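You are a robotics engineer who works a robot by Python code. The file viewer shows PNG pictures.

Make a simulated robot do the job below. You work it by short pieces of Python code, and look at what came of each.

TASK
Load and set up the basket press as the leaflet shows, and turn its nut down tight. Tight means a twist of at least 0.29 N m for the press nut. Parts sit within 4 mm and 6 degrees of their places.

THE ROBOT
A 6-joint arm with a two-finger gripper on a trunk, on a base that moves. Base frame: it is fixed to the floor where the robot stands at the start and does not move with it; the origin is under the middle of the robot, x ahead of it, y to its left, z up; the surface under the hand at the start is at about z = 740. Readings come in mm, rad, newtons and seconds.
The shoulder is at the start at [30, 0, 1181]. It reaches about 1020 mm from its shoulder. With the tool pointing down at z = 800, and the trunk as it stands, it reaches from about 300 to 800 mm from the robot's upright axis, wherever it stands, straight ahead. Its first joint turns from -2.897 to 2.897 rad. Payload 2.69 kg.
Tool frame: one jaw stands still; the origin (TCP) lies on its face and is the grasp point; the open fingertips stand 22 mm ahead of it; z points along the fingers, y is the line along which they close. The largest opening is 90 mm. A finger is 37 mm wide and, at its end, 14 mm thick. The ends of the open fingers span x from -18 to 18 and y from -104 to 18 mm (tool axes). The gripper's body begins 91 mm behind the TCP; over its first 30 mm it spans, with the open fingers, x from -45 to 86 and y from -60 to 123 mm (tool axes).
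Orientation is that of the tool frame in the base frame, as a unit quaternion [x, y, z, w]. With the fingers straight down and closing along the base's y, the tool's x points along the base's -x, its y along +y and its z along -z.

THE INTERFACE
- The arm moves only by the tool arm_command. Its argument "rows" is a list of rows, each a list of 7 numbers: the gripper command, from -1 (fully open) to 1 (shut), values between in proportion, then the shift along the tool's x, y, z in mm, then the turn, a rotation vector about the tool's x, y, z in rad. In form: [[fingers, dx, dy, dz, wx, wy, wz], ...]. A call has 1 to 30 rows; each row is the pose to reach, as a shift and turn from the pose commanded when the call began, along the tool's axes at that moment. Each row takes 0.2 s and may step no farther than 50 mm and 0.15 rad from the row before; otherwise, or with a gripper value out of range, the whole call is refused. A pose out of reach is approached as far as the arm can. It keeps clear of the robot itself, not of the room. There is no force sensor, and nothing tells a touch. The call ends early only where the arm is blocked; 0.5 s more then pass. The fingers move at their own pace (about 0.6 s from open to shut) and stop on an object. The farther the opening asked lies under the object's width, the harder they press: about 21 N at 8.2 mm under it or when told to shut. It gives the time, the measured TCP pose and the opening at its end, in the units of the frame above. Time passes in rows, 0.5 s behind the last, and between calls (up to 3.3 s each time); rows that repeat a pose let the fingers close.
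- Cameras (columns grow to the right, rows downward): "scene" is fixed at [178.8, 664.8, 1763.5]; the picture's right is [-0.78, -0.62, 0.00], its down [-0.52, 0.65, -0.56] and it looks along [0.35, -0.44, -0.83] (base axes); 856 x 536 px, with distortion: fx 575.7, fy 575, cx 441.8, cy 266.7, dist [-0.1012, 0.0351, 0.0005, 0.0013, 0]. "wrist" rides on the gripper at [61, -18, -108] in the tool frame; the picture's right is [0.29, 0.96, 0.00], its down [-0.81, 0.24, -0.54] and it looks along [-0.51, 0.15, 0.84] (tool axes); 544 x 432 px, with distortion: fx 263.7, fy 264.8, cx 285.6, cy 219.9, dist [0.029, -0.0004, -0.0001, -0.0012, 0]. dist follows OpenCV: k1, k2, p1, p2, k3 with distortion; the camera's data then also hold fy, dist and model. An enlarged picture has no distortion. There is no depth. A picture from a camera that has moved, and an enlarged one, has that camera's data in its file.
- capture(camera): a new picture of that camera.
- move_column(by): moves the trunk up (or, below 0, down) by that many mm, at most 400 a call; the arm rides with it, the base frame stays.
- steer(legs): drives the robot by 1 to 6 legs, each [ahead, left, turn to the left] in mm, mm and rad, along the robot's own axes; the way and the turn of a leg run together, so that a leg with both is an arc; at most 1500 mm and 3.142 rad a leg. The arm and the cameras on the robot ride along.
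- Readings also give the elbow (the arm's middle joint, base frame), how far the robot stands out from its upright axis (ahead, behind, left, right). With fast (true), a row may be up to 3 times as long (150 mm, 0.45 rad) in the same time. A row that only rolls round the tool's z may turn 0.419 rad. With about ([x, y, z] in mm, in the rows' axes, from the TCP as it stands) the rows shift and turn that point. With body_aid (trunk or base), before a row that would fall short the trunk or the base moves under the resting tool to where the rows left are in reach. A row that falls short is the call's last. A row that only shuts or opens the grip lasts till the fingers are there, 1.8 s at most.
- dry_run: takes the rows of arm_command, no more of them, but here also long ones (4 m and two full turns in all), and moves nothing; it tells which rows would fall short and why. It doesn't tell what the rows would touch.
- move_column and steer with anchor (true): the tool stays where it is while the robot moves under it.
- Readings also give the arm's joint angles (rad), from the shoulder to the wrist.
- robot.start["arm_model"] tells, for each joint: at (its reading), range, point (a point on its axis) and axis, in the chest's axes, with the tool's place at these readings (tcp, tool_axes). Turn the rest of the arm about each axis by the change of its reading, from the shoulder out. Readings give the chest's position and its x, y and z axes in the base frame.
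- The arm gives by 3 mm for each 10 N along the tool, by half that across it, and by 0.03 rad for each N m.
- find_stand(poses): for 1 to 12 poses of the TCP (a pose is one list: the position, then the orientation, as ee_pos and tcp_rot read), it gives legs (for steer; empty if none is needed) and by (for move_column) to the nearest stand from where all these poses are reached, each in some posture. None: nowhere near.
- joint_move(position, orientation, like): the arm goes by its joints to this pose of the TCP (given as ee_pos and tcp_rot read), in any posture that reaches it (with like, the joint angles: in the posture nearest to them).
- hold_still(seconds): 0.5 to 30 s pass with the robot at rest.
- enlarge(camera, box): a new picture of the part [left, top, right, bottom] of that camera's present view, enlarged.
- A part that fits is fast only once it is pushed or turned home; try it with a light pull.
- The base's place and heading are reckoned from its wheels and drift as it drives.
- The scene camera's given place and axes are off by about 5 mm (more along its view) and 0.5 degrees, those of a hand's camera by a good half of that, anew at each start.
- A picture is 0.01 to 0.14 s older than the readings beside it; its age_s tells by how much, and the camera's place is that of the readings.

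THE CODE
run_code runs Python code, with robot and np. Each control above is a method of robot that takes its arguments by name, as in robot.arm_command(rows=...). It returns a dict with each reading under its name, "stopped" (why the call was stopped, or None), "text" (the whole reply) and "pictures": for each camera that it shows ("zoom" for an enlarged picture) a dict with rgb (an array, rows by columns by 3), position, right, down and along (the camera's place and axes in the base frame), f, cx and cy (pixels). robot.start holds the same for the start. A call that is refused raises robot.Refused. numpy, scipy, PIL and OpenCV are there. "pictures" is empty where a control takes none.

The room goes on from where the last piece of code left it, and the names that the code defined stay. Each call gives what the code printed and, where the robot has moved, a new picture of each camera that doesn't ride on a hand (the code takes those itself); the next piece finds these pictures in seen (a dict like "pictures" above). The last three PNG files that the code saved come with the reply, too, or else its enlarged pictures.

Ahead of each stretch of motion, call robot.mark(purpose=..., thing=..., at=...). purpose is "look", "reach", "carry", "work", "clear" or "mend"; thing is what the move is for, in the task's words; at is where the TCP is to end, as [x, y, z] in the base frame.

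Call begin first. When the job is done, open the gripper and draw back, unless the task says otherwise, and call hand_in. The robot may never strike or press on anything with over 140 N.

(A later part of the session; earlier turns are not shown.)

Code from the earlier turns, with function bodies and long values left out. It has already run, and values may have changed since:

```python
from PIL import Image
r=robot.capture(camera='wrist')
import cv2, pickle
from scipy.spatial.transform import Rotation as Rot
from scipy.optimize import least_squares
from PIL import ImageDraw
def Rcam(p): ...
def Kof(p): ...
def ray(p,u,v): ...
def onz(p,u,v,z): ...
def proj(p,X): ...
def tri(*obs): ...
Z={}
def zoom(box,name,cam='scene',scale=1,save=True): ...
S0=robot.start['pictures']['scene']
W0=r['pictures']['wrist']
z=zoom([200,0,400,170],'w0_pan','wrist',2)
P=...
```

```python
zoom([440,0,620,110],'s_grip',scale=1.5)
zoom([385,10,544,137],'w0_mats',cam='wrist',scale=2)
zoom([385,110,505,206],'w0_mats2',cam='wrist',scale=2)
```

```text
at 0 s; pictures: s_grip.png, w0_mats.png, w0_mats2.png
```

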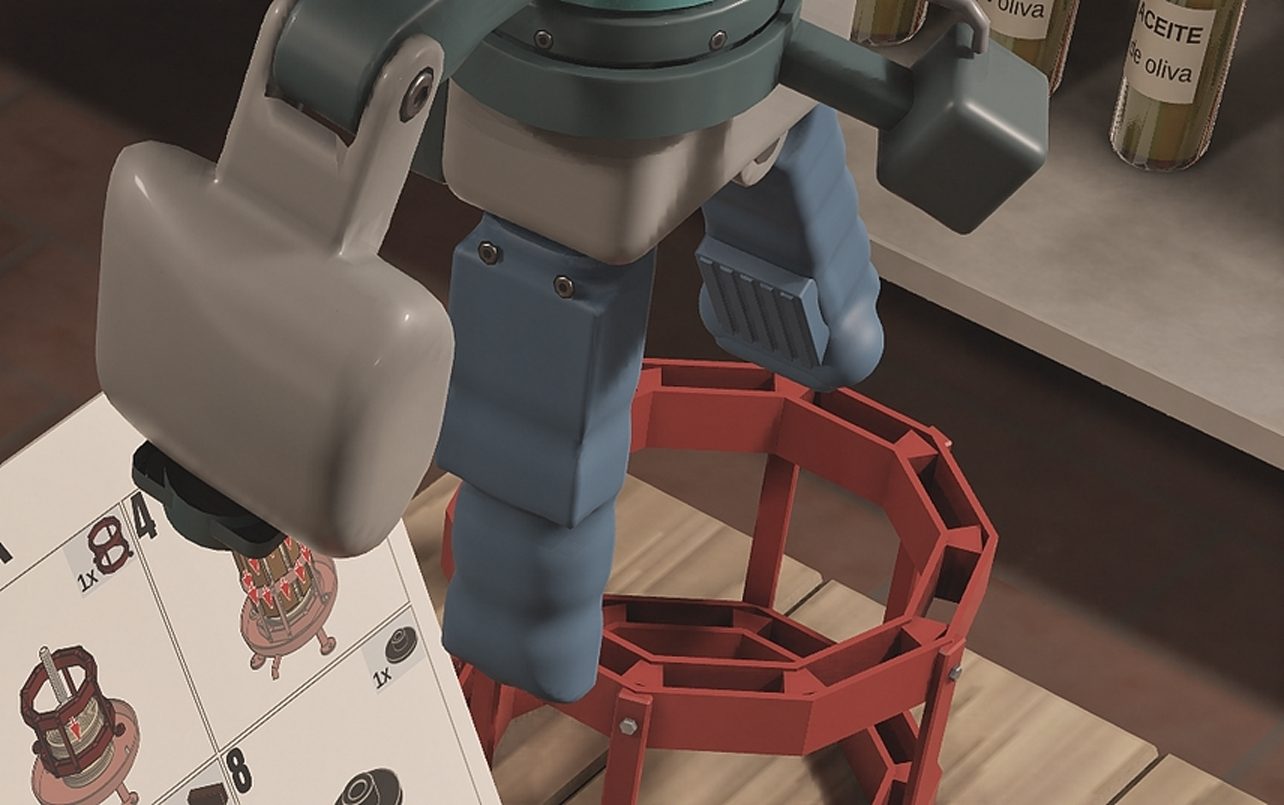

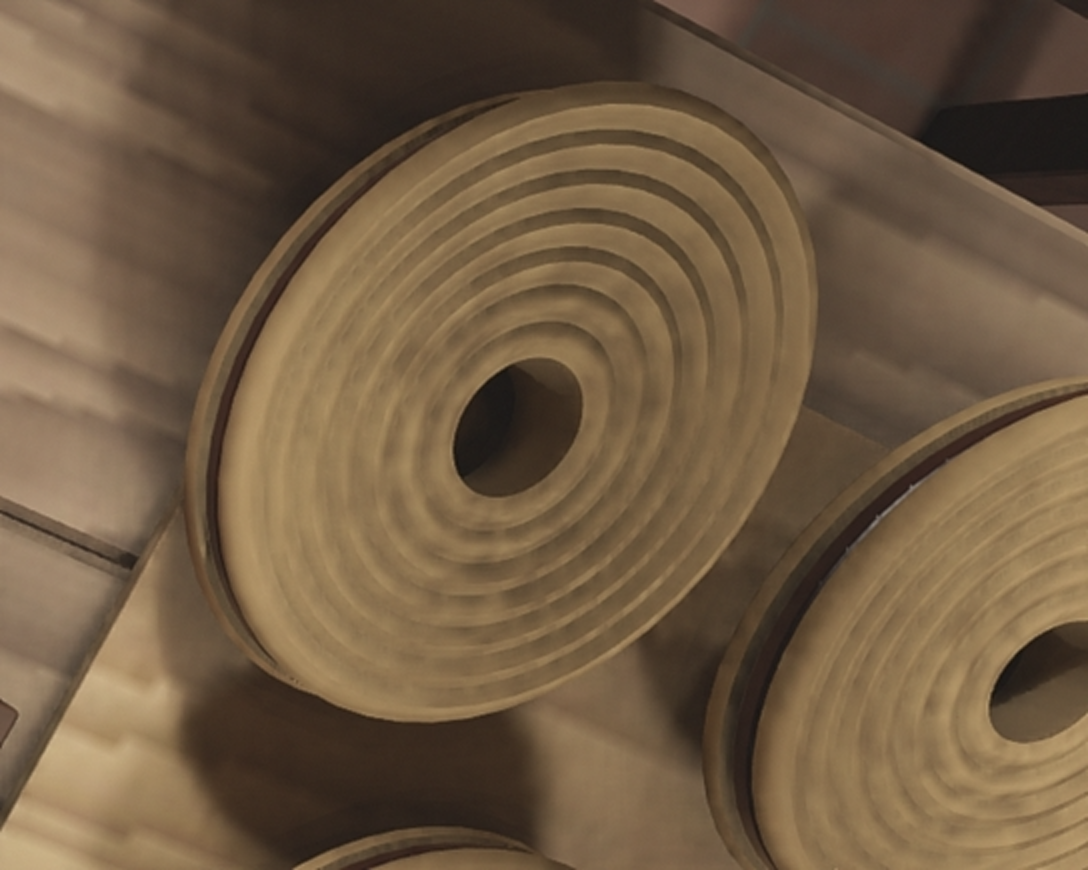

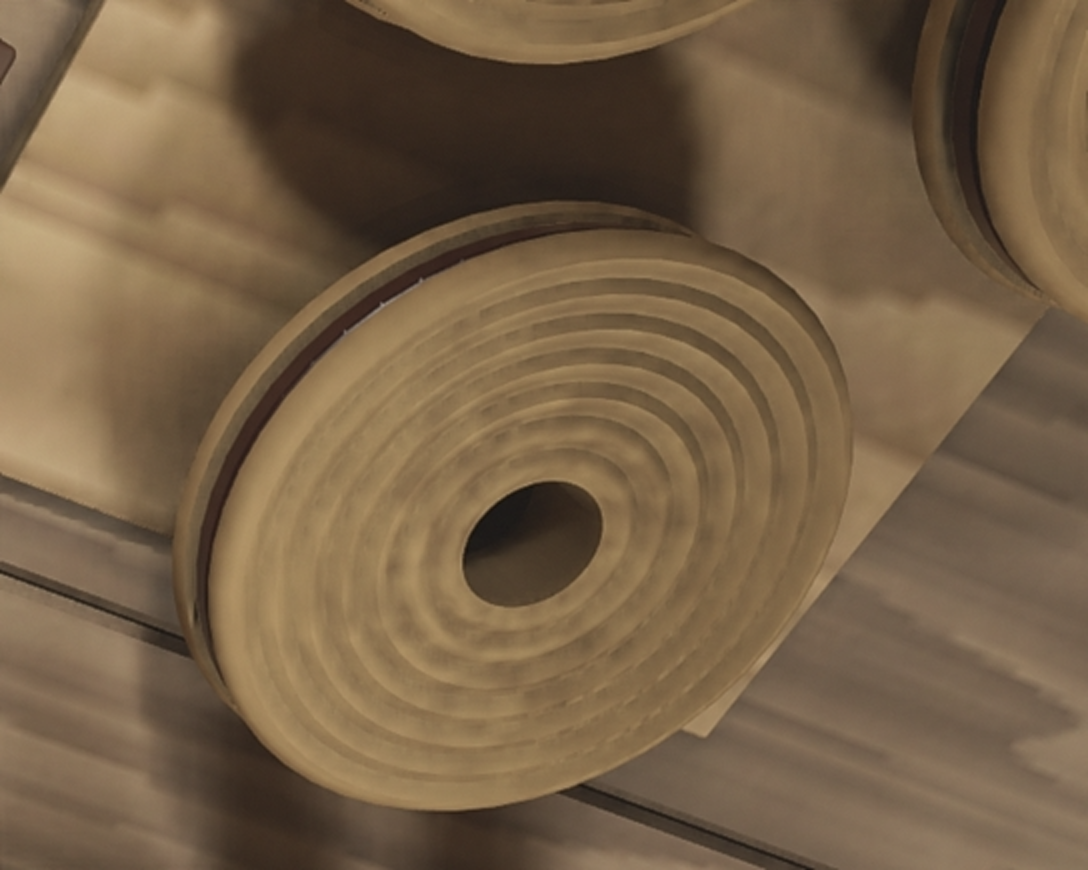

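```python
def pose(rr): return np.array(rr['ee_pos'],float),Rot.from_quat(rr['tcp_rot']).as_matrix()
p0,R0=pose(robot.start)
def draw(p,segs=(),pts=(),name='ov',col=(0,255,0),im=None,r=3):
    im=Image.fromarray(p['rgb']) if im is None else im
    d=ImageDraw.Draw(im)
    for s in segs:
        q=proj(p,s); d.line([tuple(a) for a in q],fill=col,width=1)
    for X in pts:
        u,v=proj(p,X)[0]; d.ellipse([u-r,v-r,u+r,v+r],outline=col)
    if name: im.save(name+'.png')
    return im
T=lambda X:(np.array(X,float)@R0.T+p0)
segs=[T([[-18,0,22],[18,0,22],[18,14,22],[-18,14,22],[-18,0,22]]),T([[-18,-90,22],[18,-90,22],[18,-104,22],[-18,-104,22],[-18,-90,22]]),T([[18,0,22],[18,0,-91]]),T([[-18,0,22],[-18,0,-91]]),
 T([[-45,-60,-91],[86,-60,-91],[86,123,-91],[-45,123,-91],[-45,-60,-91]])]
draw(Z['s_grip'],segs,[T([0,0,0]),T([61,-18,-108])],'ov1')
zoom([0,0,544,432],'w0_all','wrist',2,save=False)
draw(Z['w0_all'],[T([[-18,0,22],[18,0,22],[18,14,22],[-18,14,22],[-18,0,22]]),T([[-18,-90,22],[18,-90,22],[18,-104,22],[-18,-104,22],[-18,-90,22]]),T([[18,0,22],[18,0,-60]]),T([[-18,0,22],[-18,0,-60]])],[T([0,0,0])],'ov2')
```

```text
at 0 s; pictures: ov1.png, ov2.png
```

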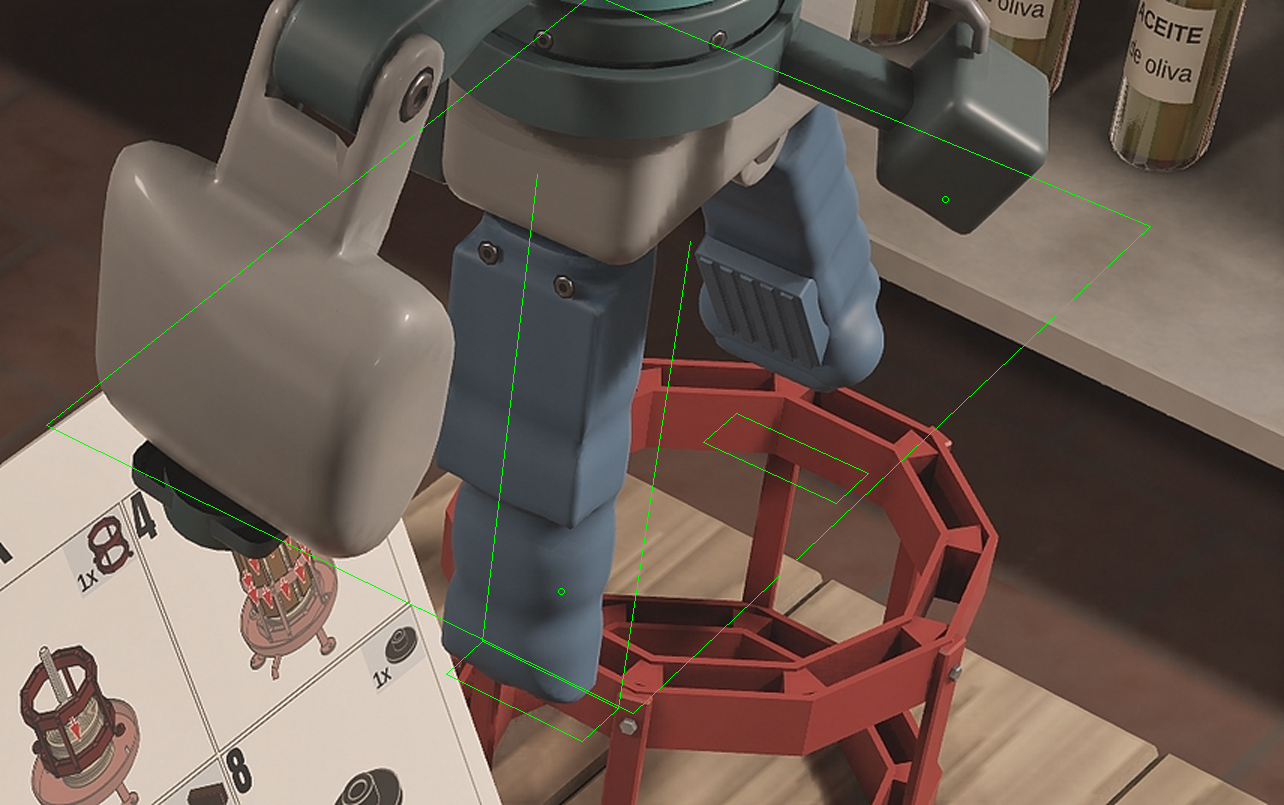

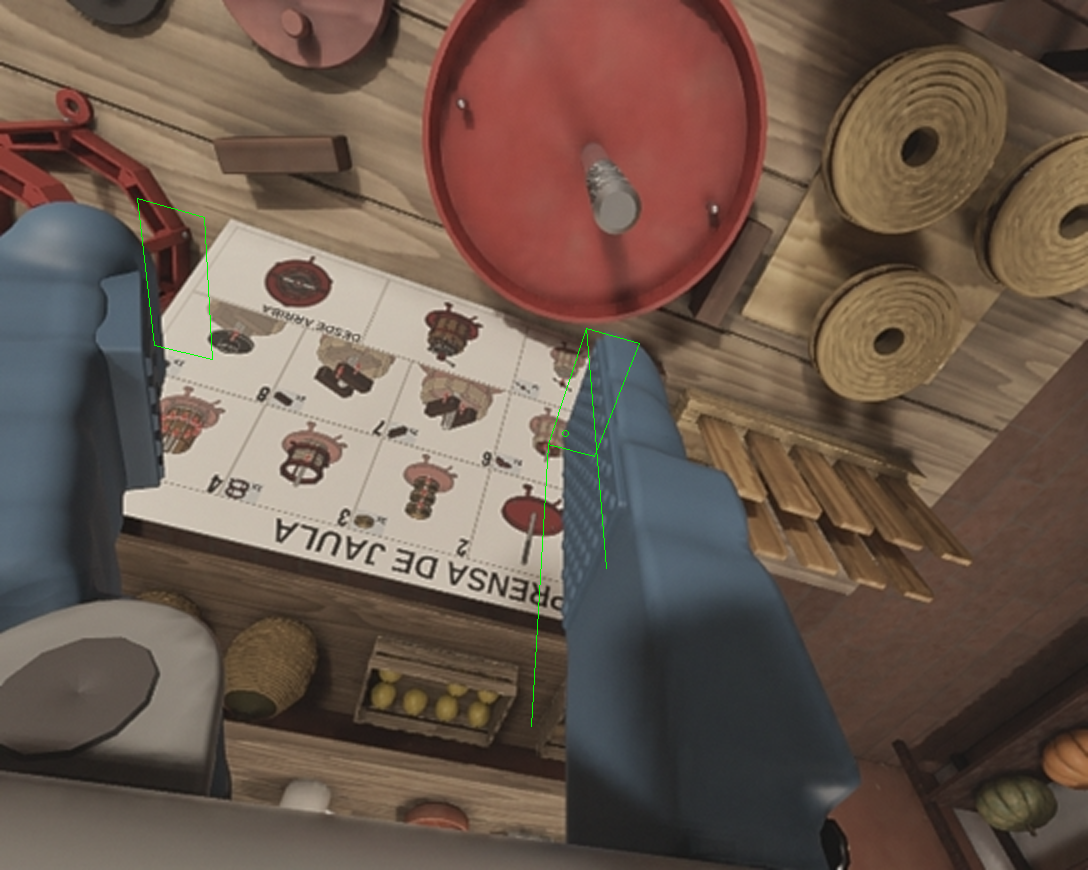

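```python
import time, os
print(os.cpu_count())
zl=zoom([335,40,535,260],'s_leaf',scale=2)
print(zl['rgb'].shape)
```

```text
2
(1074, 1712, 3)
at 0 s; pictures: s_leaf.png
```

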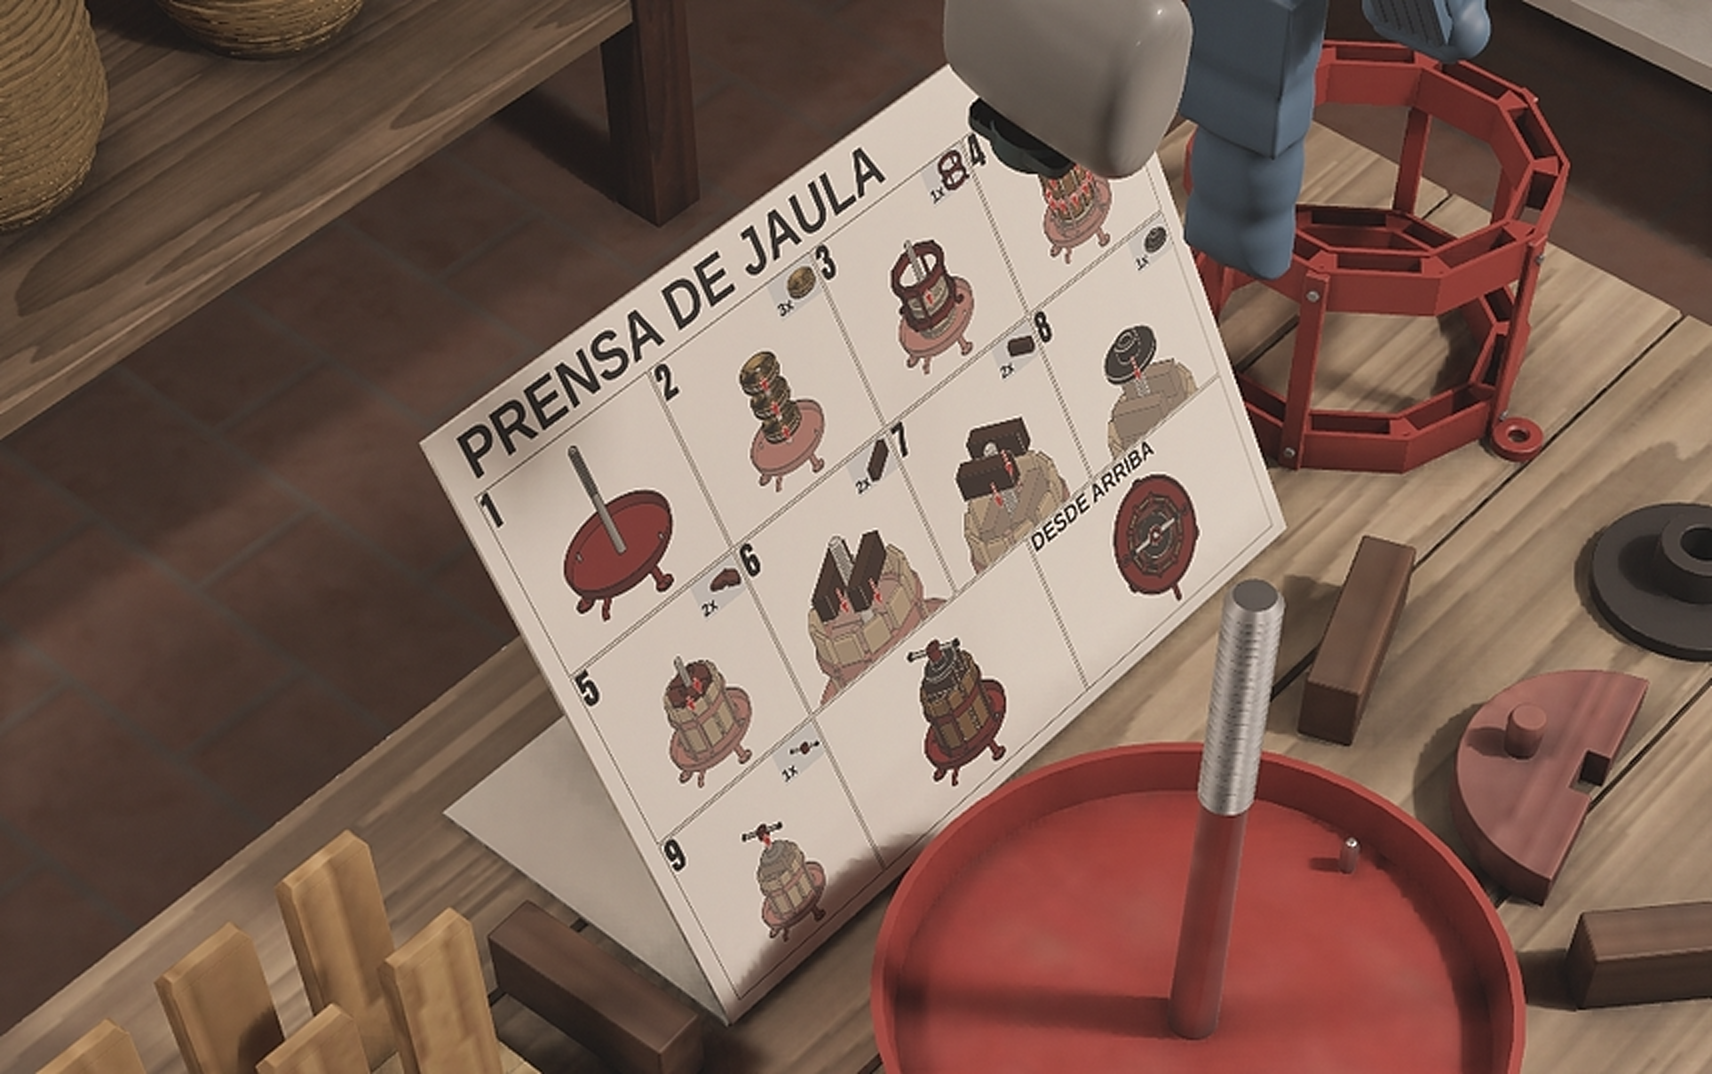

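```python
zl=Z['s_leaf']
# plane from the outer corners: BL, BR on table; TL
BL=onz(zl,728,1022,750);BR=onz(zl,1285,527,750);print(BL,BR,np.linalg.norm(BR-BL))
ex=(BR-BL)/np.linalg.norm(BR-BL)
d=ray(zl,420,441);o=zl['position'];t=((BL-o)@ex)/(d@ex);TL=o+t*d;print(TL,np.linalg.norm(TL-BL))
ey=(TL-BL)/np.linalg.norm(TL-BL);print(ex,ey)
LEAF=(BL,ex,ey)
def leafcrop(a0,a1,b0,b1,s,name):
    cs=np.array([BL+a*ex+b*ey for a in(a0,a1) for b in(b0,b1)])
    q=proj(S0,cs);box=[q[:,0].min()-2,q[:,1].min()-2,q[:,0].max()+2,q[:,1].max()+2]
    z=zoom(box,'tmp',save=False)
    A,B=np.meshgrid(np.arange(a0,a1,1/s),np.arange(b1,b0,-1/s))
    X=BL+A[...,None]*ex+B[...,None]*ey
    uv=proj(z,X.reshape(-1,3)).reshape(A.shape+(2,)).astype('f4')
    im=cv2.remap(z['rgb'],uv[...,0],uv[...,1],cv2.INTER_CUBIC)
    if name:Image.fromarray(im).save(name+'.png')
    return im
leafcrop(0,420,0,310,3,'leaf');
```

```text
[686.59 142.   750.  ] [ 664.17 -276.92  750.  ] 419.51597705846535
[ 836.63  133.97 1006.23] 297.04259185821417
[-0.05 -1.    0.  ] [ 0.51 -0.03  0.86]
at 0 s; pictures: leaf.png
```

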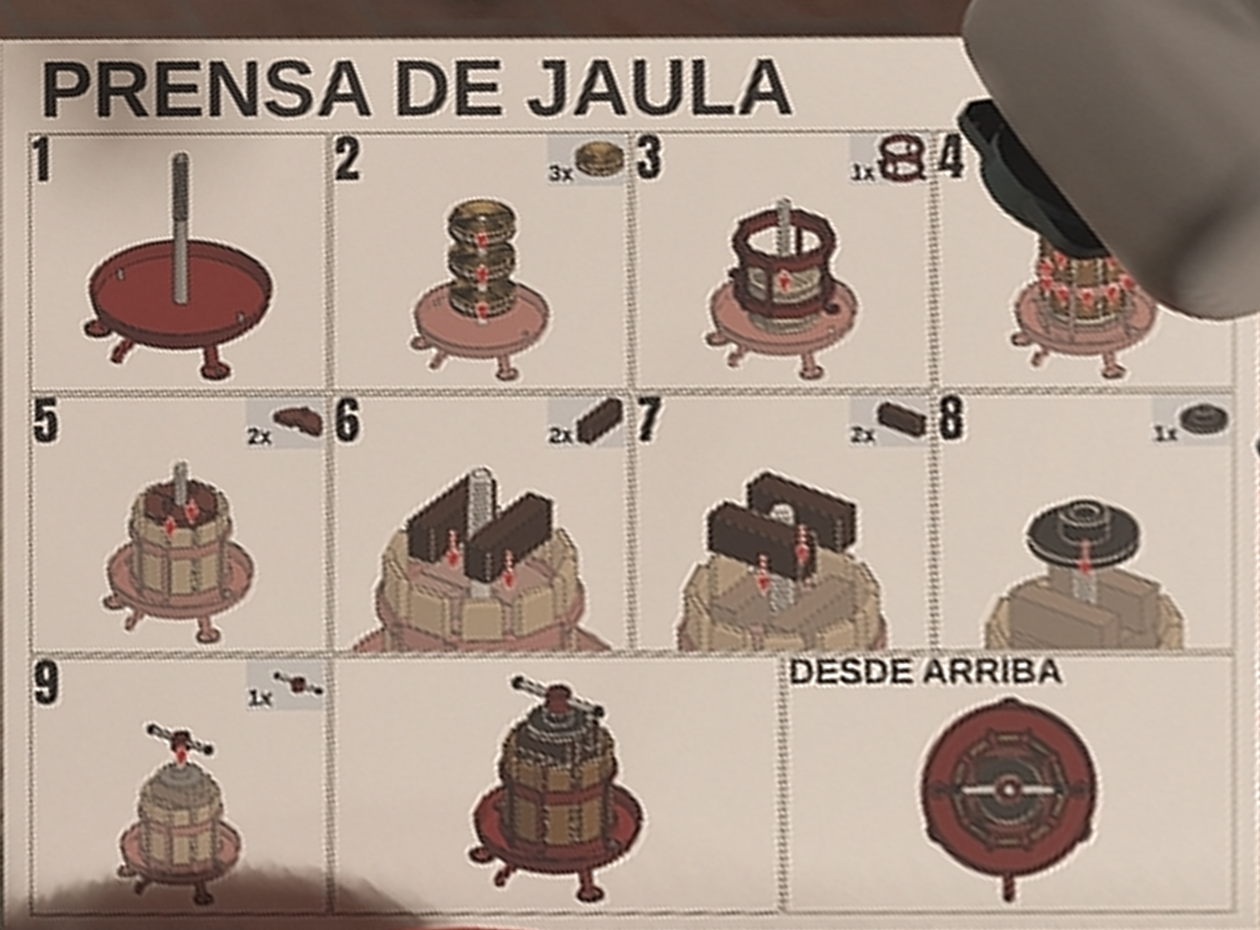

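```python
leafcrop(302,372,5,82,14,'l_top');
a=leafcrop(115,210,92,162,12,'l_6');
b=leafcrop(215,310,92,162,12,'l_7');
```

```text
at 0 s; pictures: l_top.png, l_6.png, l_7.png
```

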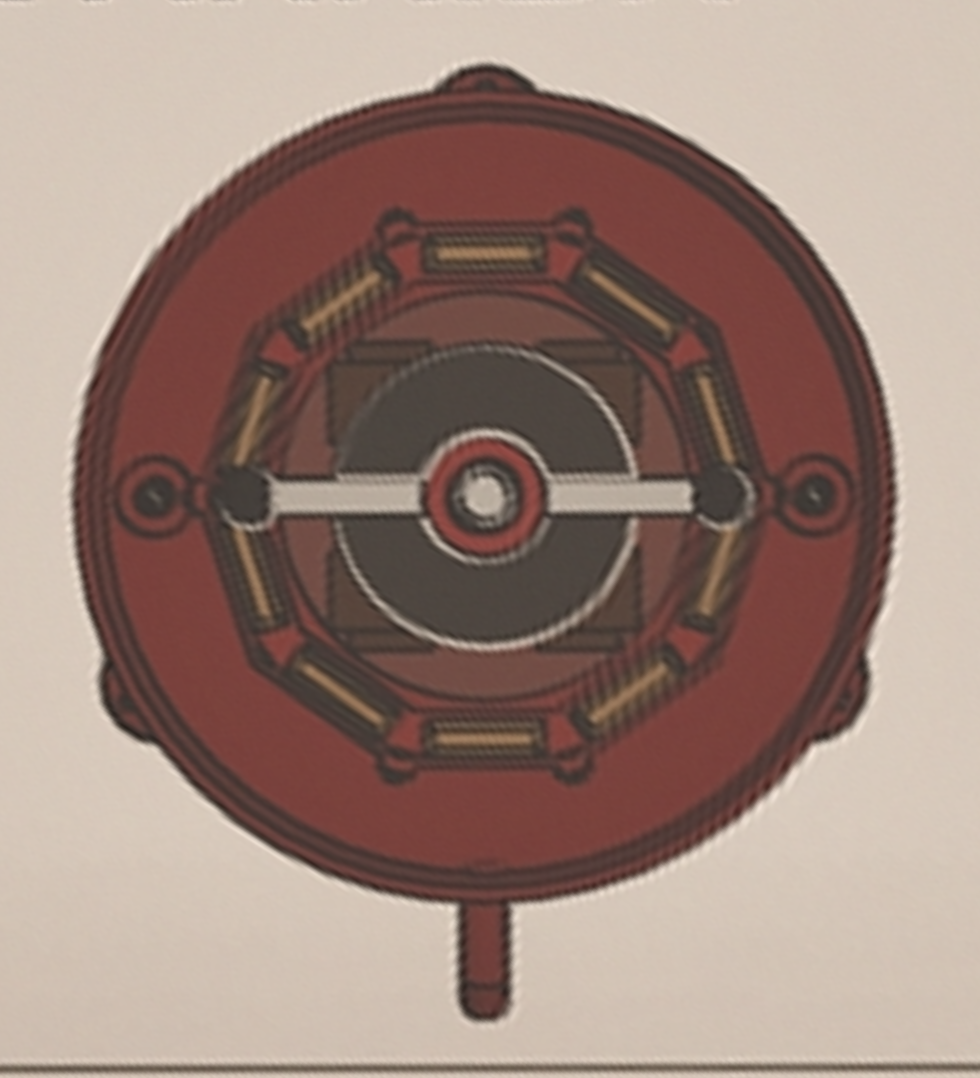

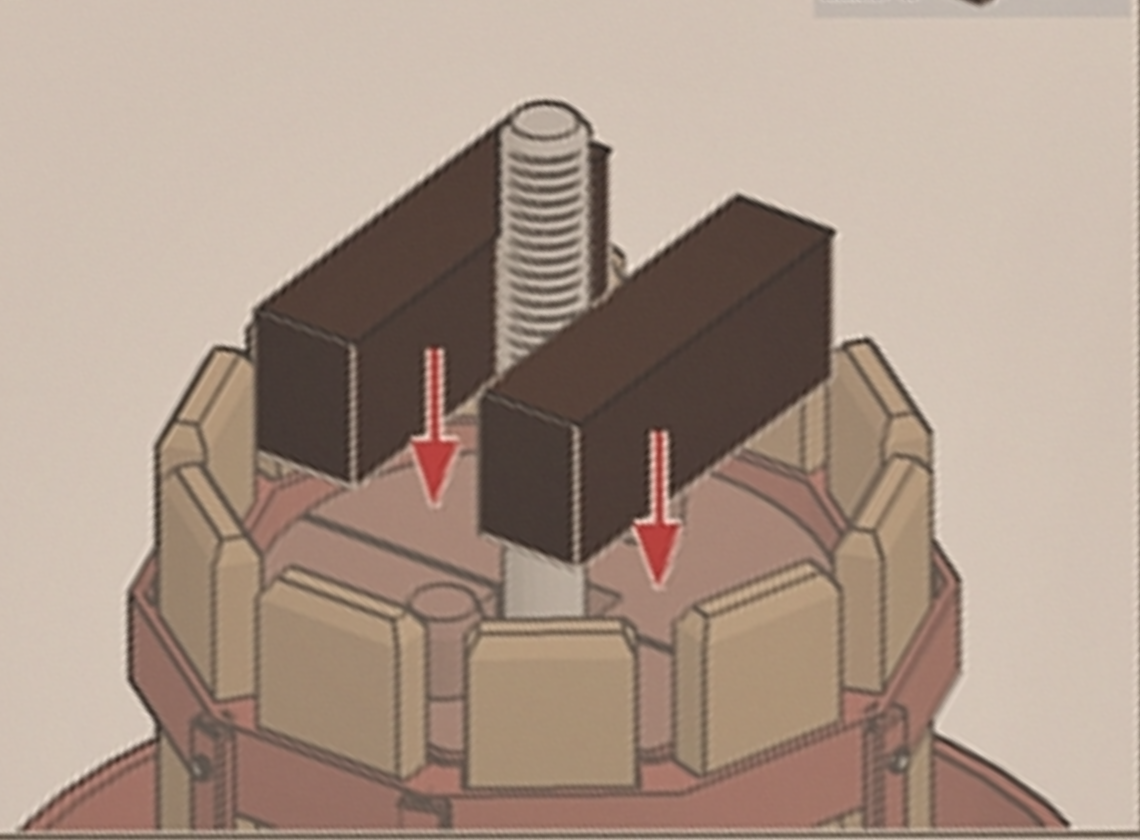

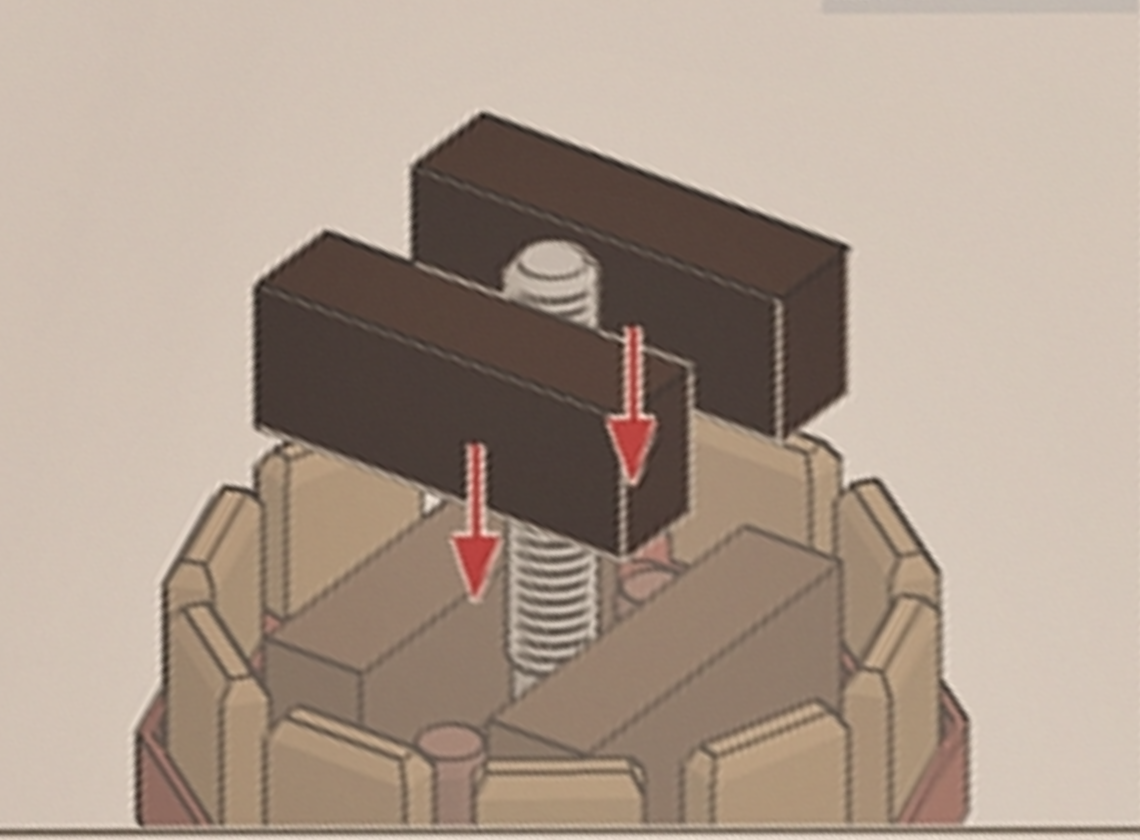

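```python
leafcrop(28,92,92,160,14,'l_5');
leafcrop(315,410,92,162,12,'l_8');
leafcrop(150,222,5,88,12,'l_fin');
```

```text
at 0 s; pictures: l_5.png, l_8.png, l_fin.png
```

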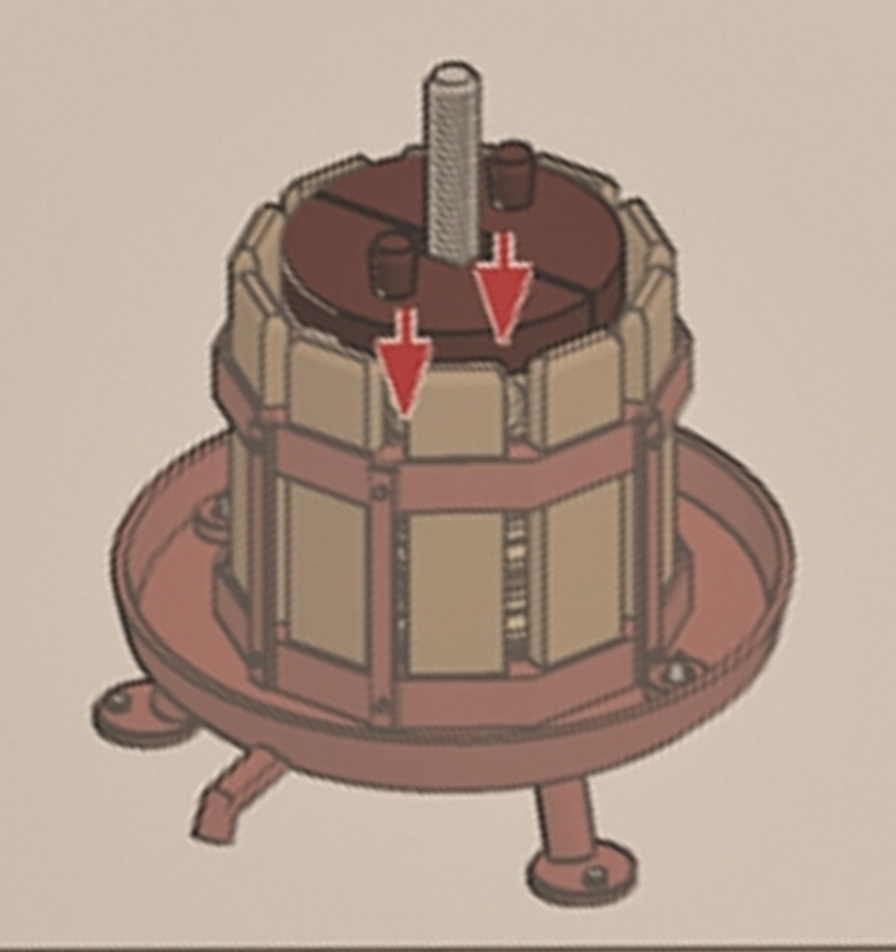

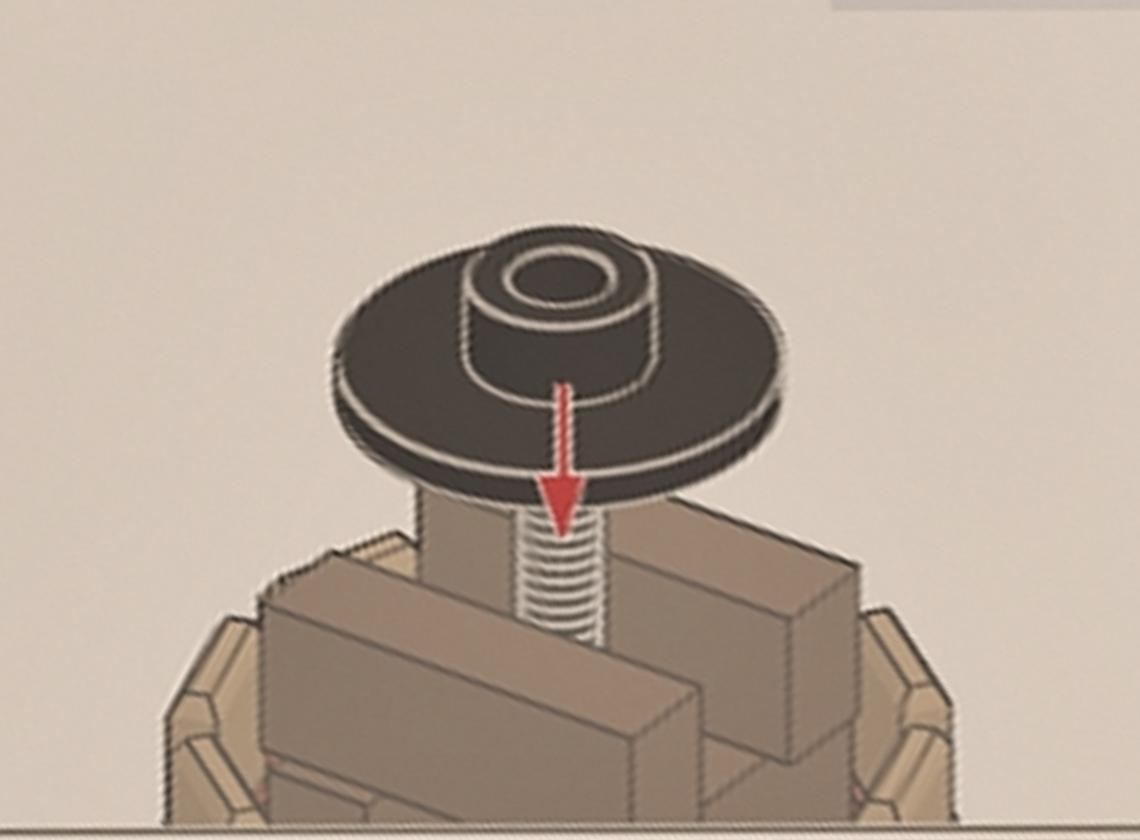

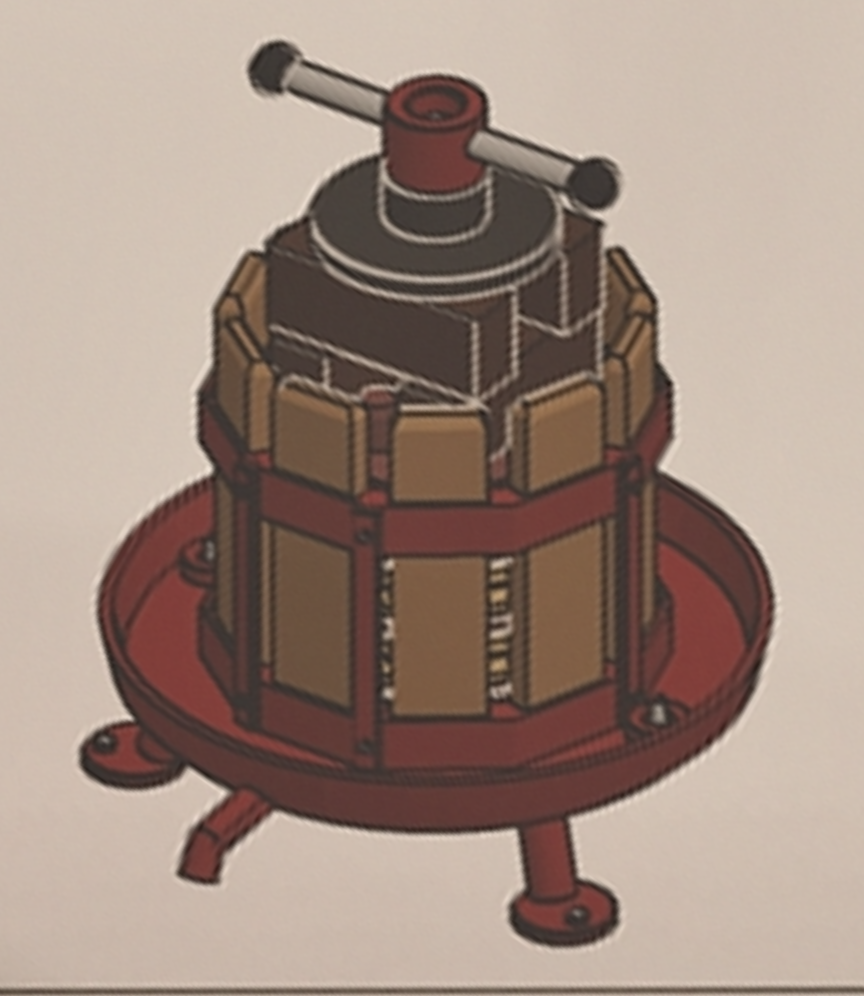

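```python
AM=robot.start['arm_model']
JI=[0,1,3,4,5,6]
Q0=np.array(AM['at']);RG=np.array(AM['range']);PT=np.array(AM['point']);AX=np.array(AM['axis'],float)
for i in JI: AX[i]/=np.linalg.norm(AX[i])
TA=np.array(AM['tool_axes']).T; U,_,Vt=np.linalg.svd(TA);TA=U@Vt
def fk_chest(q,links=False):
    R=np.eye(3);t=np.zeros(3);L=[];A=[]
    for i in JI:
        L.append(R@PT[i]+t);A.append(R@AX[i])
        Ri=Rot.from_rotvec(AX[i]*(q[i]-Q0[i])).as_matrix()
        t=R@(PT[i]-Ri@PT[i])+t;R=R@Ri
    p=R@np.array(AM['tcp'])+t;Rt=R@TA
    return (p,Rt,np.array(L),np.array(A)) if links else (p,Rt)
def chest(rr): return np.array(rr['chest position'],float),np.array(rr['chest axes'],float).T
def mkchest(x,y,h,z): 
    R=Rot.from_euler('z',h).as_matrix(); return np.array([x,y,z])+R@np.array([3.8,-2,0]),R@np.array(robot.start['chest axes']).T
def fk(q,C):
    p,R=fk_chest(q);return C[0]+C[1]@p,C[1]@R
def ik(p,R,C,q0,it=60):
    q=np.array(q0,float);pc=C[1].T@(p-C[0]);Rc=C[1].T@R
    for _ in range(it):
        pp,RR,L,A=fk_chest(q,True)
        e=np.r_[(pc-pp)/300,Rot.from_matrix(Rc@RR.T).as_rotvec()]
        if np.linalg.norm(e)<1e-4:break
        J=np.vstack([np.cross(A,pp-L).T/300,A.T])
        dq=J.T@np.linalg.solve(J@J.T+1e-4*np.eye(6),e)
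        m=np.abs(dq).max()
        if m>.4:dq*=.4/m
        q[JI]+=dq;q=np.clip(q,RG[:,0],RG[:,1])
    return q,np.linalg.norm(e)
C0=chest(robot.start);print(fk(Q0,C0),p0)
# rough measures from the scene camera, table at 750
def sz(n,pts,z): return np.array([onz(Z[n],u,v,z) for u,v in pts])
def vert(p,base,uv):
    # height of a point above 'base' that projects nearest to uv
    r=least_squares(lambda h:proj(p,base+[0,0,h[0]])[0]-uv,[30.]);return r.x[0],r.fun
print('table corners',onz(S0,159,334,750),onz(S0,712,159,750),onz(S0,383,536,750),onz(S0,620,281,750))
b=onz(Z['s_rack'],484,758,750);print('rack corner',b,vert(Z['s_rack'],b,[466,730]))
b=onz(Z['s_pan'],356,762,750);print('blk',b,vert(Z['s_pan'],b,[355,722]))
b=onz(Z['s_left'],223,421,750);print('blk',b,vert(Z['s_left'],b,[234,361]))
b=onz(Z['s_left'],447,608,750);print('board',b,vert(Z['s_left'],b,[457,578]))
b=onz(Z['s_cage'],661,735,750);print('cage',b,vert(Z['s_cage'],b,[712,450]),vert(Z['s_cage'],b,[668,684]),vert(Z['s_cage'],b,[704,504]))
print('board corners',sz('s_mats',[(582,13),(178,393)],756))
```

```text
(array([ 523.69,   36.  , 1211.74]), array([[-1.,  0.,  0.],
       [-0.,  1., -0.],
       [-0., -0., -1.]])) [ 527.    36.6 1210.3]
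table corners [946.13 613.73 750.  ] [ 274.21 -539.17  750.  ] [345.95 609.58 750.  ] [284.49 -72.08 750.  ]
rack corner [717.54 553.89 750.  ] (np.float64(31.55856311671895), array([-0.99,  0.69]))
blk [513.36 228.6  750.  ] (np.float64(36.62838864554862), array([1.44, 0.02]))
blk [ 555.93 -172.3   750.  ] (np.float64(36.46674718500083), array([1.32, 0.27]))
board [ 432.03 -144.89  750.  ] (np.float64(19.262032978934954), array([-0.55, -0.17]))
cage [ 637.1  -348.99  750.  ] (np.float64(125.76079454204759), array([7.66, 1.59])) (np.float64(23.75317655900971), array([3.23, 0.67])) (np.float64(103.49513668322932), array([4.57, 0.95]))
board corners [[600.69 250.01 756.  ]
 [614.25 496.65 756.  ]]
at 0 s; pictures: none, as the robot has not moved
```

```python
toT=lambda X,p=p0,R=R0:(np.array(X)-p)@R
def onplane(p,u,v,n,X0):
    d=ray(p,u,v);o=np.array(p['position']);return o+d*((X0-o)@n)/(d@n)
for nm,uv,xx in [('pivot',(78,692),22),('pivot',(78,692),26),('pad tip',(135,272),17),('pad base',(160,485),17),('jaw tip',(70,203),14),('fixpad base',(625,505),18),('fix tip',(592,333),18)]:
    print(nm,toT(onplane(Z['w0_all'],*uv,R0[:,0],T([xx,0,0]))))
for nm,uv,xx in [('pad a',(812,278),17),('pad b',(823,367),17),('jaw tip',(830,388),12),('pivot',(765,160),24),('fix tip',(580,700),18),('screw',(564,287),9)]:
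    print('s',nm,toT(onplane(Z['s_grip'],*uv,R0[:,0],T([xx,0,0]))))
print('table edge',[onz(Z['s_mats'],755,800,750),onz(Z['s_mats'],1280,145,750),onz(Z['s_left'],1222,232,750),onz(Z['s_left'],730,800,750)])
def Rh(yaw,pitch=0,roll=0):
    # horizontal tool, fixed jaw up; yaw of approach, pitch down (deg)
    B=np.array([[0,0,1],[1,0,0],[0,1,0]],float)
    return Rot.from_euler('ZYX',[yaw,pitch,roll],degrees=True).as_matrix()@B
def Rd(yaw,lean_y=0,lean_x=0):
    # tool down; yaw = heading of tool +y (fixed jaw side), deg
    a=np.radians(yaw);y=np.array([np.cos(a),np.sin(a),0]);z=np.array([0,0,-1.]);R=np.c_[np.cross(y,z),y,z]
    return R@Rot.from_euler('YX',[lean_y,lean_x],degrees=True).as_matrix()
def simpath(poses,C,q,n=12,show=True):
    out=[]
    for (pa,Ra),(pb,Rb) in zip(poses[:-1],poses[1:]):
        w=Rot.from_matrix(Ra.T@Rb).as_rotvec();worst=0;dq=0
        for s in np.linspace(0,1,n+1)[1:]:
            qn,e=ik(np.array(pa)*(1-s)+np.array(pb)*s,Ra@Rot.from_rotvec(w*s).as_matrix(),C,q);worst=max(worst,e);dq=max(dq,np.abs(qn-q).max());q=qn
        L=fk_chest(q,True)[2]@C[1].T+C[0]
        if show:print(np.round(pb),'q',q[JI],'err %.4f dq %.2f'%(worst,dq),'elbow',L[2].round(),'wrist',L[4].round())
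    return q
simpath([(p0,R0),([400,380,1000],Rh(0,40,-30)),([310,467,830],Rh(0,4)),([380,467,815],Rh(0,4)),([380,467,900],Rh(0,0)),([467,84,1110],Rh(-45,0)),([467,84,880],Rh(-45,10)),([420,130,900],Rh(-45,10)),([310,300,830],Rh(0,4)),([370,300,815],Rh(0,4)),([522,376,815],Rh(0,4))],C0,Q0);
```

```text
pivot [ 22.   -39.99 -86.37]
pivot [ 26.   -37.9  -88.46]
pad tip [ 17.   -83.22 -12.24]
pad base [ 17.   -50.29 -61.15]
jaw tip [  14.   -115.62   18.48]
fixpad base [ 18.     3.68 -46.48]
fix tip [18.    1.27 19.78]
s pad a [ 17.   -58.19 -51.92]
s pad b [ 17.   -71.5  -23.31]
s jaw tip [ 12.   -87.6   -6.95]
s pivot [  24.    -13.97 -103.64]
s fix tip [18.   17.91  8.22]
s screw [  9.    31.17 -93.83]
table edge [array([322.53, 474.24, 750.  ]), array([312.56, 104.92, 750.  ]), array([ 275.01, -532.94,  750.  ]), array([ 299.05, -131.58,  750.  ])]
[ 400  380 1000] q [-1.11  0.6   2.2  -1.72  0.77  3.  ] err 0.7431 dq 0.75 elbow [ 146.  235. 1493.] wrist [ 218.  380. 1153.]
[310 467 830] q [-1.48  1.38  1.7  -1.66  1.5   3.  ] err 1.6473 dq 0.08 elbow [  67.  404. 1218.] wrist [ 73. 467. 847.]
[380 467 815] q [-1.33  1.42  1.63 -1.8   1.48  3.  ] err 1.6462 dq 0.01 elbow [ 126.  396. 1201.] wrist [143. 467. 832.]
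[380 467 900] q [-1.34  1.26  1.77 -1.8   1.54  3.  ] err 1.6210 dq 0.01 elbow [ 123.  387. 1268.] wrist [142. 467. 900.]
[ 467   84 1110] q [-0.75  0.66  2.35 -1.6   1.57  3.  ] err 1.6848 dq 0.07 elbow [ 235.  192. 1476.] wrist [ 299.  252. 1110.]
[467  84 880] q [-0.74  1.18  2.12 -1.64  1.41  3.  ] err 1.8760 dq 0.04 elbow [ 318.  265. 1297.] wrist [301. 250. 921.]
[420 130 900] q [-0.92  1.13  2.15 -1.46  1.38  3.  ] err 1.8754 dq 0.02 elbow [ 262.  306. 1318.] wrist [254. 296. 941.]
[310 300 830] q [-1.43  1.41  2.12 -1.73  1.56  3.  ] err 2.0902 dq 0.05 elbow [  87.  403. 1209.] wrist [ 73. 300. 847.]
[370 300 815] q [-1.24  1.43  2.06 -1.9   1.61  3.  ] err 2.0875 dq 0.02 elbow [ 162.  385. 1197.] wrist [133. 300. 832.]
[522 376 815] q [-0.98  1.41  1.71 -2.16  1.49  3.  ] err 2.0085 dq 0.04 elbow [ 258.  337. 1205.] wrist [285. 376. 832.]
at 0 s; pictures: none, as the robot has not moved
```

```python
def allik(p,R,C,n=40):
    rng=np.random.default_rng(0);S=[]
    for _ in range(n):
        q0=RG[:,0]+rng.random(7)*(RG[:,1]-RG[:,0]);q0[0]=-np.arctan2(p[1]-C[0][1],p[0]-C[0][0])+rng.normal()*.3
        q,e=ik(np.array(p,float),R,C,q0,80)
        if e<1e-3 and not any(np.abs(q-s).max()<.05 for s in S):S.append(q)
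    return S
for p,R in [([380,467,815],Rh(0,4)),([370,300,815],Rh(0,4)),([522,376,815],Rh(0,4)),([467,84,1110],Rh(-45,0)),([467,84,880],Rh(-45,10))]:
    print(p,[s[JI] for s in allik(p,R,C0)])
```

```text
[380, 467, 815] [array([-1.33,  1.42,  1.63,  1.34, -1.48,  1.48]), array([-1.33,  1.42,  1.63, -1.8 ,  1.48, -1.66])]
[370, 300, 815] [array([-1.24,  1.43,  2.06, -1.9 ,  1.61, -1.24]), array([-1.24,  1.43,  2.06,  1.24, -1.61,  1.9 ])]
[522, 376, 815] [array([-0.98,  1.41,  1.71, -2.16,  1.49, -1.59]), array([-0.98,  1.41,  1.71,  0.98, -1.49,  1.55])]
[467, 84, 1110] [array([-0.75,  0.66,  2.35,  1.54, -1.57,  1.44]), array([-0.75,  0.66,  2.35, -1.6 ,  1.57, -1.7 ])]
[467, 84, 880] [array([-0.74,  1.18,  2.12,  1.5 , -1.41,  1.74]), array([-0.74,  1.18,  2.12, -1.64,  1.41, -1.41])]
at 0 s; pictures: none, as the robot has not moved
```

```python
CMD=[p0.copy(),R0.copy(),-1.0]
LAST=dict(robot.start)
def slerp(Ra,Rb,s): return Ra@Rot.from_rotvec(Rot.from_matrix(Ra.T@Rb).as_rotvec()*s).as_matrix()
def dense(wps,blend=0):
    """wps: list of (p,R,g). dense polyline, corners rounded over 'blend' mm"""
    P=[];RR=[];G=[]
    for (pa,Ra,ga),(pb,Rb,gb) in zip(wps[:-1],wps[1:]):
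        pa=np.array(pa,float);pb=np.array(pb,float);w=Rot.from_matrix(Ra.T@Rb).as_rotvec()
        L=max(np.linalg.norm(pb-pa),np.linalg.norm(w)*333,1e-3);n=max(int(np.ceil(L/1.0)),1)
        s=np.arange(n)/n
        P+=list(pa+(pb-pa)*s[:,None]);RR+=list(Ra@Rot.from_rotvec(s[:,None]*w).as_matrix());G+=list(ga+(gb-ga)*s)
    P.append(np.array(wps[-1][0],float));RR.append(wps[-1][1]);G.append(wps[-1][2])
    P=np.array(P);RR=np.array(RR);G=np.array(G)
    if blend:
        Qs=Rot.from_matrix(RR).as_quat()
        for i in range(1,len(Qs)):
            if Qs[i]@Qs[i-1]<0:Qs[i]*=-1
        P2=P.copy();Q2=Qs.copy();N=len(P)
        for i in range(N):
            k=min(int(blend),i,N-1-i);P2[i]=P[i-k:i+k+1].mean(0);Q2[i]=Qs[i-k:i+k+1].mean(0)
        P=P2;RR=Rot.from_quat(Q2).as_matrix()
    return P,RR,G
def timed(P,RR,G,v=46,acc=18,vend=None,dslow=0,vstart=None,dstart=0,w=0.14):
    dw=np.linalg.norm(Rot.from_matrix(np.einsum('nji,njk->nik',RR[:-1],RR[1:])).as_rotvec(),axis=1)
    ds=np.maximum(np.linalg.norm(np.diff(P,axis=0),axis=1),dw*46/w)+1e-9;S=np.r_[0,np.cumsum(ds)];L=S[-1]
    sm=(S[1:]+S[:-1])/2
    vv=np.minimum(v,np.sqrt(2*acc*np.minimum(sm,L-sm))+.5)
    if vend: vv=np.minimum(vv,np.sqrt(vend**2+2*acc*np.maximum(L-dslow-sm,0)))
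    if vstart: vv=np.minimum(vv,np.sqrt(vstart**2+2*acc*np.maximum(sm-dstart,0)))
    t=np.r_[0,np.cumsum(ds/vv)];n=max(int(np.ceil(t[-1])),1)
    out=[]
    for k in range(1,n+1):
        x=np.interp(t[-1]*k/n,t,np.arange(len(t)));i=min(int(x),len(t)-2);f=x-i
        out.append((P[i]*(1-f)+P[i+1]*f,slerp(RR[i],RR[i+1],f),G[i]*(1-f)+G[i+1]*f))
    return out
def torows(seq,base=None):
    pc,Rc=(CMD[0],CMD[1]) if base is None else base
    return [[float(np.clip(g,-1,1))]+[float(x) for x in Rc.T@(p-pc)]+[float(x) for x in Rot.from_matrix(Rc.T@R).as_rotvec()] for p,R,g in seq]
def plan(wps,blend=0,**k):
    return timed(*dense([tuple(CMD)]+list(wps),blend),**k)
def gw(w): return 1-2*w/90.
LOG=[]
def run(seq,show=True):
    global LAST
    while seq:
        n=len(seq) if len(seq)<=30 else int(np.ceil(len(seq)/np.ceil(len(seq)/30)))
        part,seq=seq[:n],seq[n:]
        rr=robot.arm_command(rows=torows(part));LAST=rr;LOG.append({k:v for k,v in rr.items() if k!='pictures'})
        CMD[:]=[np.array(part[-1][0],float),part[-1][1].copy(),part[-1][2]]
        p,R=pose(rr)
        if show:print('t',rr['time'],'rows',n,'pos',p,'err',p-CMD[0],'rot err',(Rot.from_matrix(R@CMD[1].T).as_rotvec()*1000).round(0),'grip',rr['grip_width'],'q',np.array(rr['joint angles'])[JI])
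        if rr['stopped']:
            print('STOPPED',rr['stopped'],rr['text']);return rr
    return rr
def check(seq,C=None,q=None,every=0):
    C=chest(LAST) if C is None else C;q=np.array(LAST['joint angles']) if q is None else q;worst=0;dq=np.zeros(7);qs=[]
    for i,(p,R,g) in enumerate(seq):
        qn,e=ik(p,R,C,q);worst=max(worst,e);dq=np.maximum(dq,np.abs(qn-q));q=qn;qs.append(q)
        if every and i%every==0:print(i,p.round(),q[JI])
    qs=np.array(qs);print('n',len(seq),'ik err %.4f'%worst,'max dq',dq[JI],'qmin',qs.min(0)[JI],'qmax',qs.max(0)[JI],'end',q[JI]);return q
MOUNT_p=R0.T@(W0['position']-p0);MOUNT_R=Rcam(W0)@R0
def wcam(p,R):
    c=dict(W0);A=MOUNT_R@R.T;c.update(position=np.array(p)+R@MOUNT_p,right=A[0],down=A[1],along=A[2]);return c
pe,Re=np.array([300,312,835.]),Rh(-10,6)
qe=[s for s in allik(pe,Re,C0) if s[5]>0][0];print(qe)
for s in np.linspace(0,1,11):
    p,R=fk(Q0+(qe-Q0)*s,C0);c=wcam(p,R)
    print('%.1f'%s,p.round(),'z',R[:,2],'cam',c['position'].round(),proj(c,[[499,52,1055],[415,300,810],[567,376,810],[424,467,810],[760,400,900]]).round().tolist())
```

```text
[-1.47  1.34  0.    2.03 -1.53  1.45 -1.33]
0.0 [ 524.   36. 1212.] z [ 0. -0. -1.] cam [ 460.   18. 1320.] [[309.0, 110.0], [455.0, 75.0], [439.0, 170.0], [534.0, 110.0], [416.0, 271.0]]
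0.1 [ 505.   68. 1151.] z [-0.13 -0.17 -0.98] cam [ 466.   49. 1270.] [[281.0, 158.0], [436.0, 189.0], [402.0, 273.0], [498.0, 248.0], [352.0, 376.0]]
0.2 [ 483.   95. 1100.] z [-0.19 -0.37 -0.91] cam [ 470.   84. 1225.] [[231.0, 162.0], [395.0, 279.0], [337.0, 361.0], [440.0, 366.0], [237.0, 482.0]]
0.3 [ 462.  118. 1057.] z [-0.17 -0.56 -0.81] cam [ 471.  126. 1183.] [[182.0, 95.0], [332.0, 352.0], [233.0, 438.0], [352.0, 483.0], [-1.0, 614.0]]
0.4 [ 443.  140. 1020.] z [-0.07 -0.73 -0.68] cam [ 467.  174. 1140.] [[194.0, -52.0], [245.0, 407.0], [56.0, 504.0], [201.0, 631.0], [-867.0, 894.0]]
0.5 [426. 163. 989.] z [ 0.1  -0.83 -0.55] cam [ 453.  226. 1095.] [[315.0, -164.0], [130.0, 433.0], [-295.0, 526.0], [-188.0, 935.0], [5925955.0, -470427.0]]
0.6 [410. 189. 960.] z [ 0.31 -0.86 -0.41] cam [ 427.  279. 1047.] [[439.0, -111.0], [-1.0, 396.0], [-1059.0, 268.0], [-472.0, 722.0], [-5358.0, -2449.0]]
0.7 [392. 219. 932.] z [ 0.53 -0.8  -0.29] cam [387. 328. 995.] [[481.0, 16.0], [-58.0, 259.0], [-1280.0, -602.0], [1901.0, 9.0], [-46122960.0, -68316311.0]]
0.8 [369. 252. 902.] z [ 0.73 -0.65 -0.19] cam [334. 367. 940.] [[468.0, 130.0], [51.0, 113.0], [-188.0, -525.0], [2401.0, 1502.0], [12.0, -1507.0]]
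0.9 [338. 284. 870.] z [ 0.89 -0.43 -0.13] cam [271. 390. 884.] [[431.0, 219.0], [198.0, 84.0], [225.0, -185.0], [-414.0, -1821.0], [372.0, -274.0]]
1.0 [300. 312. 835.] z [ 0.98 -0.17 -0.1 ] cam [203. 393. 828.] [[383.0, 289.0], [273.0, 129.0], [316.0, 5.0], [371.0, -269.0], [384.0, 1.0]]
at 0 s; pictures: none, as the robot has not moved
```

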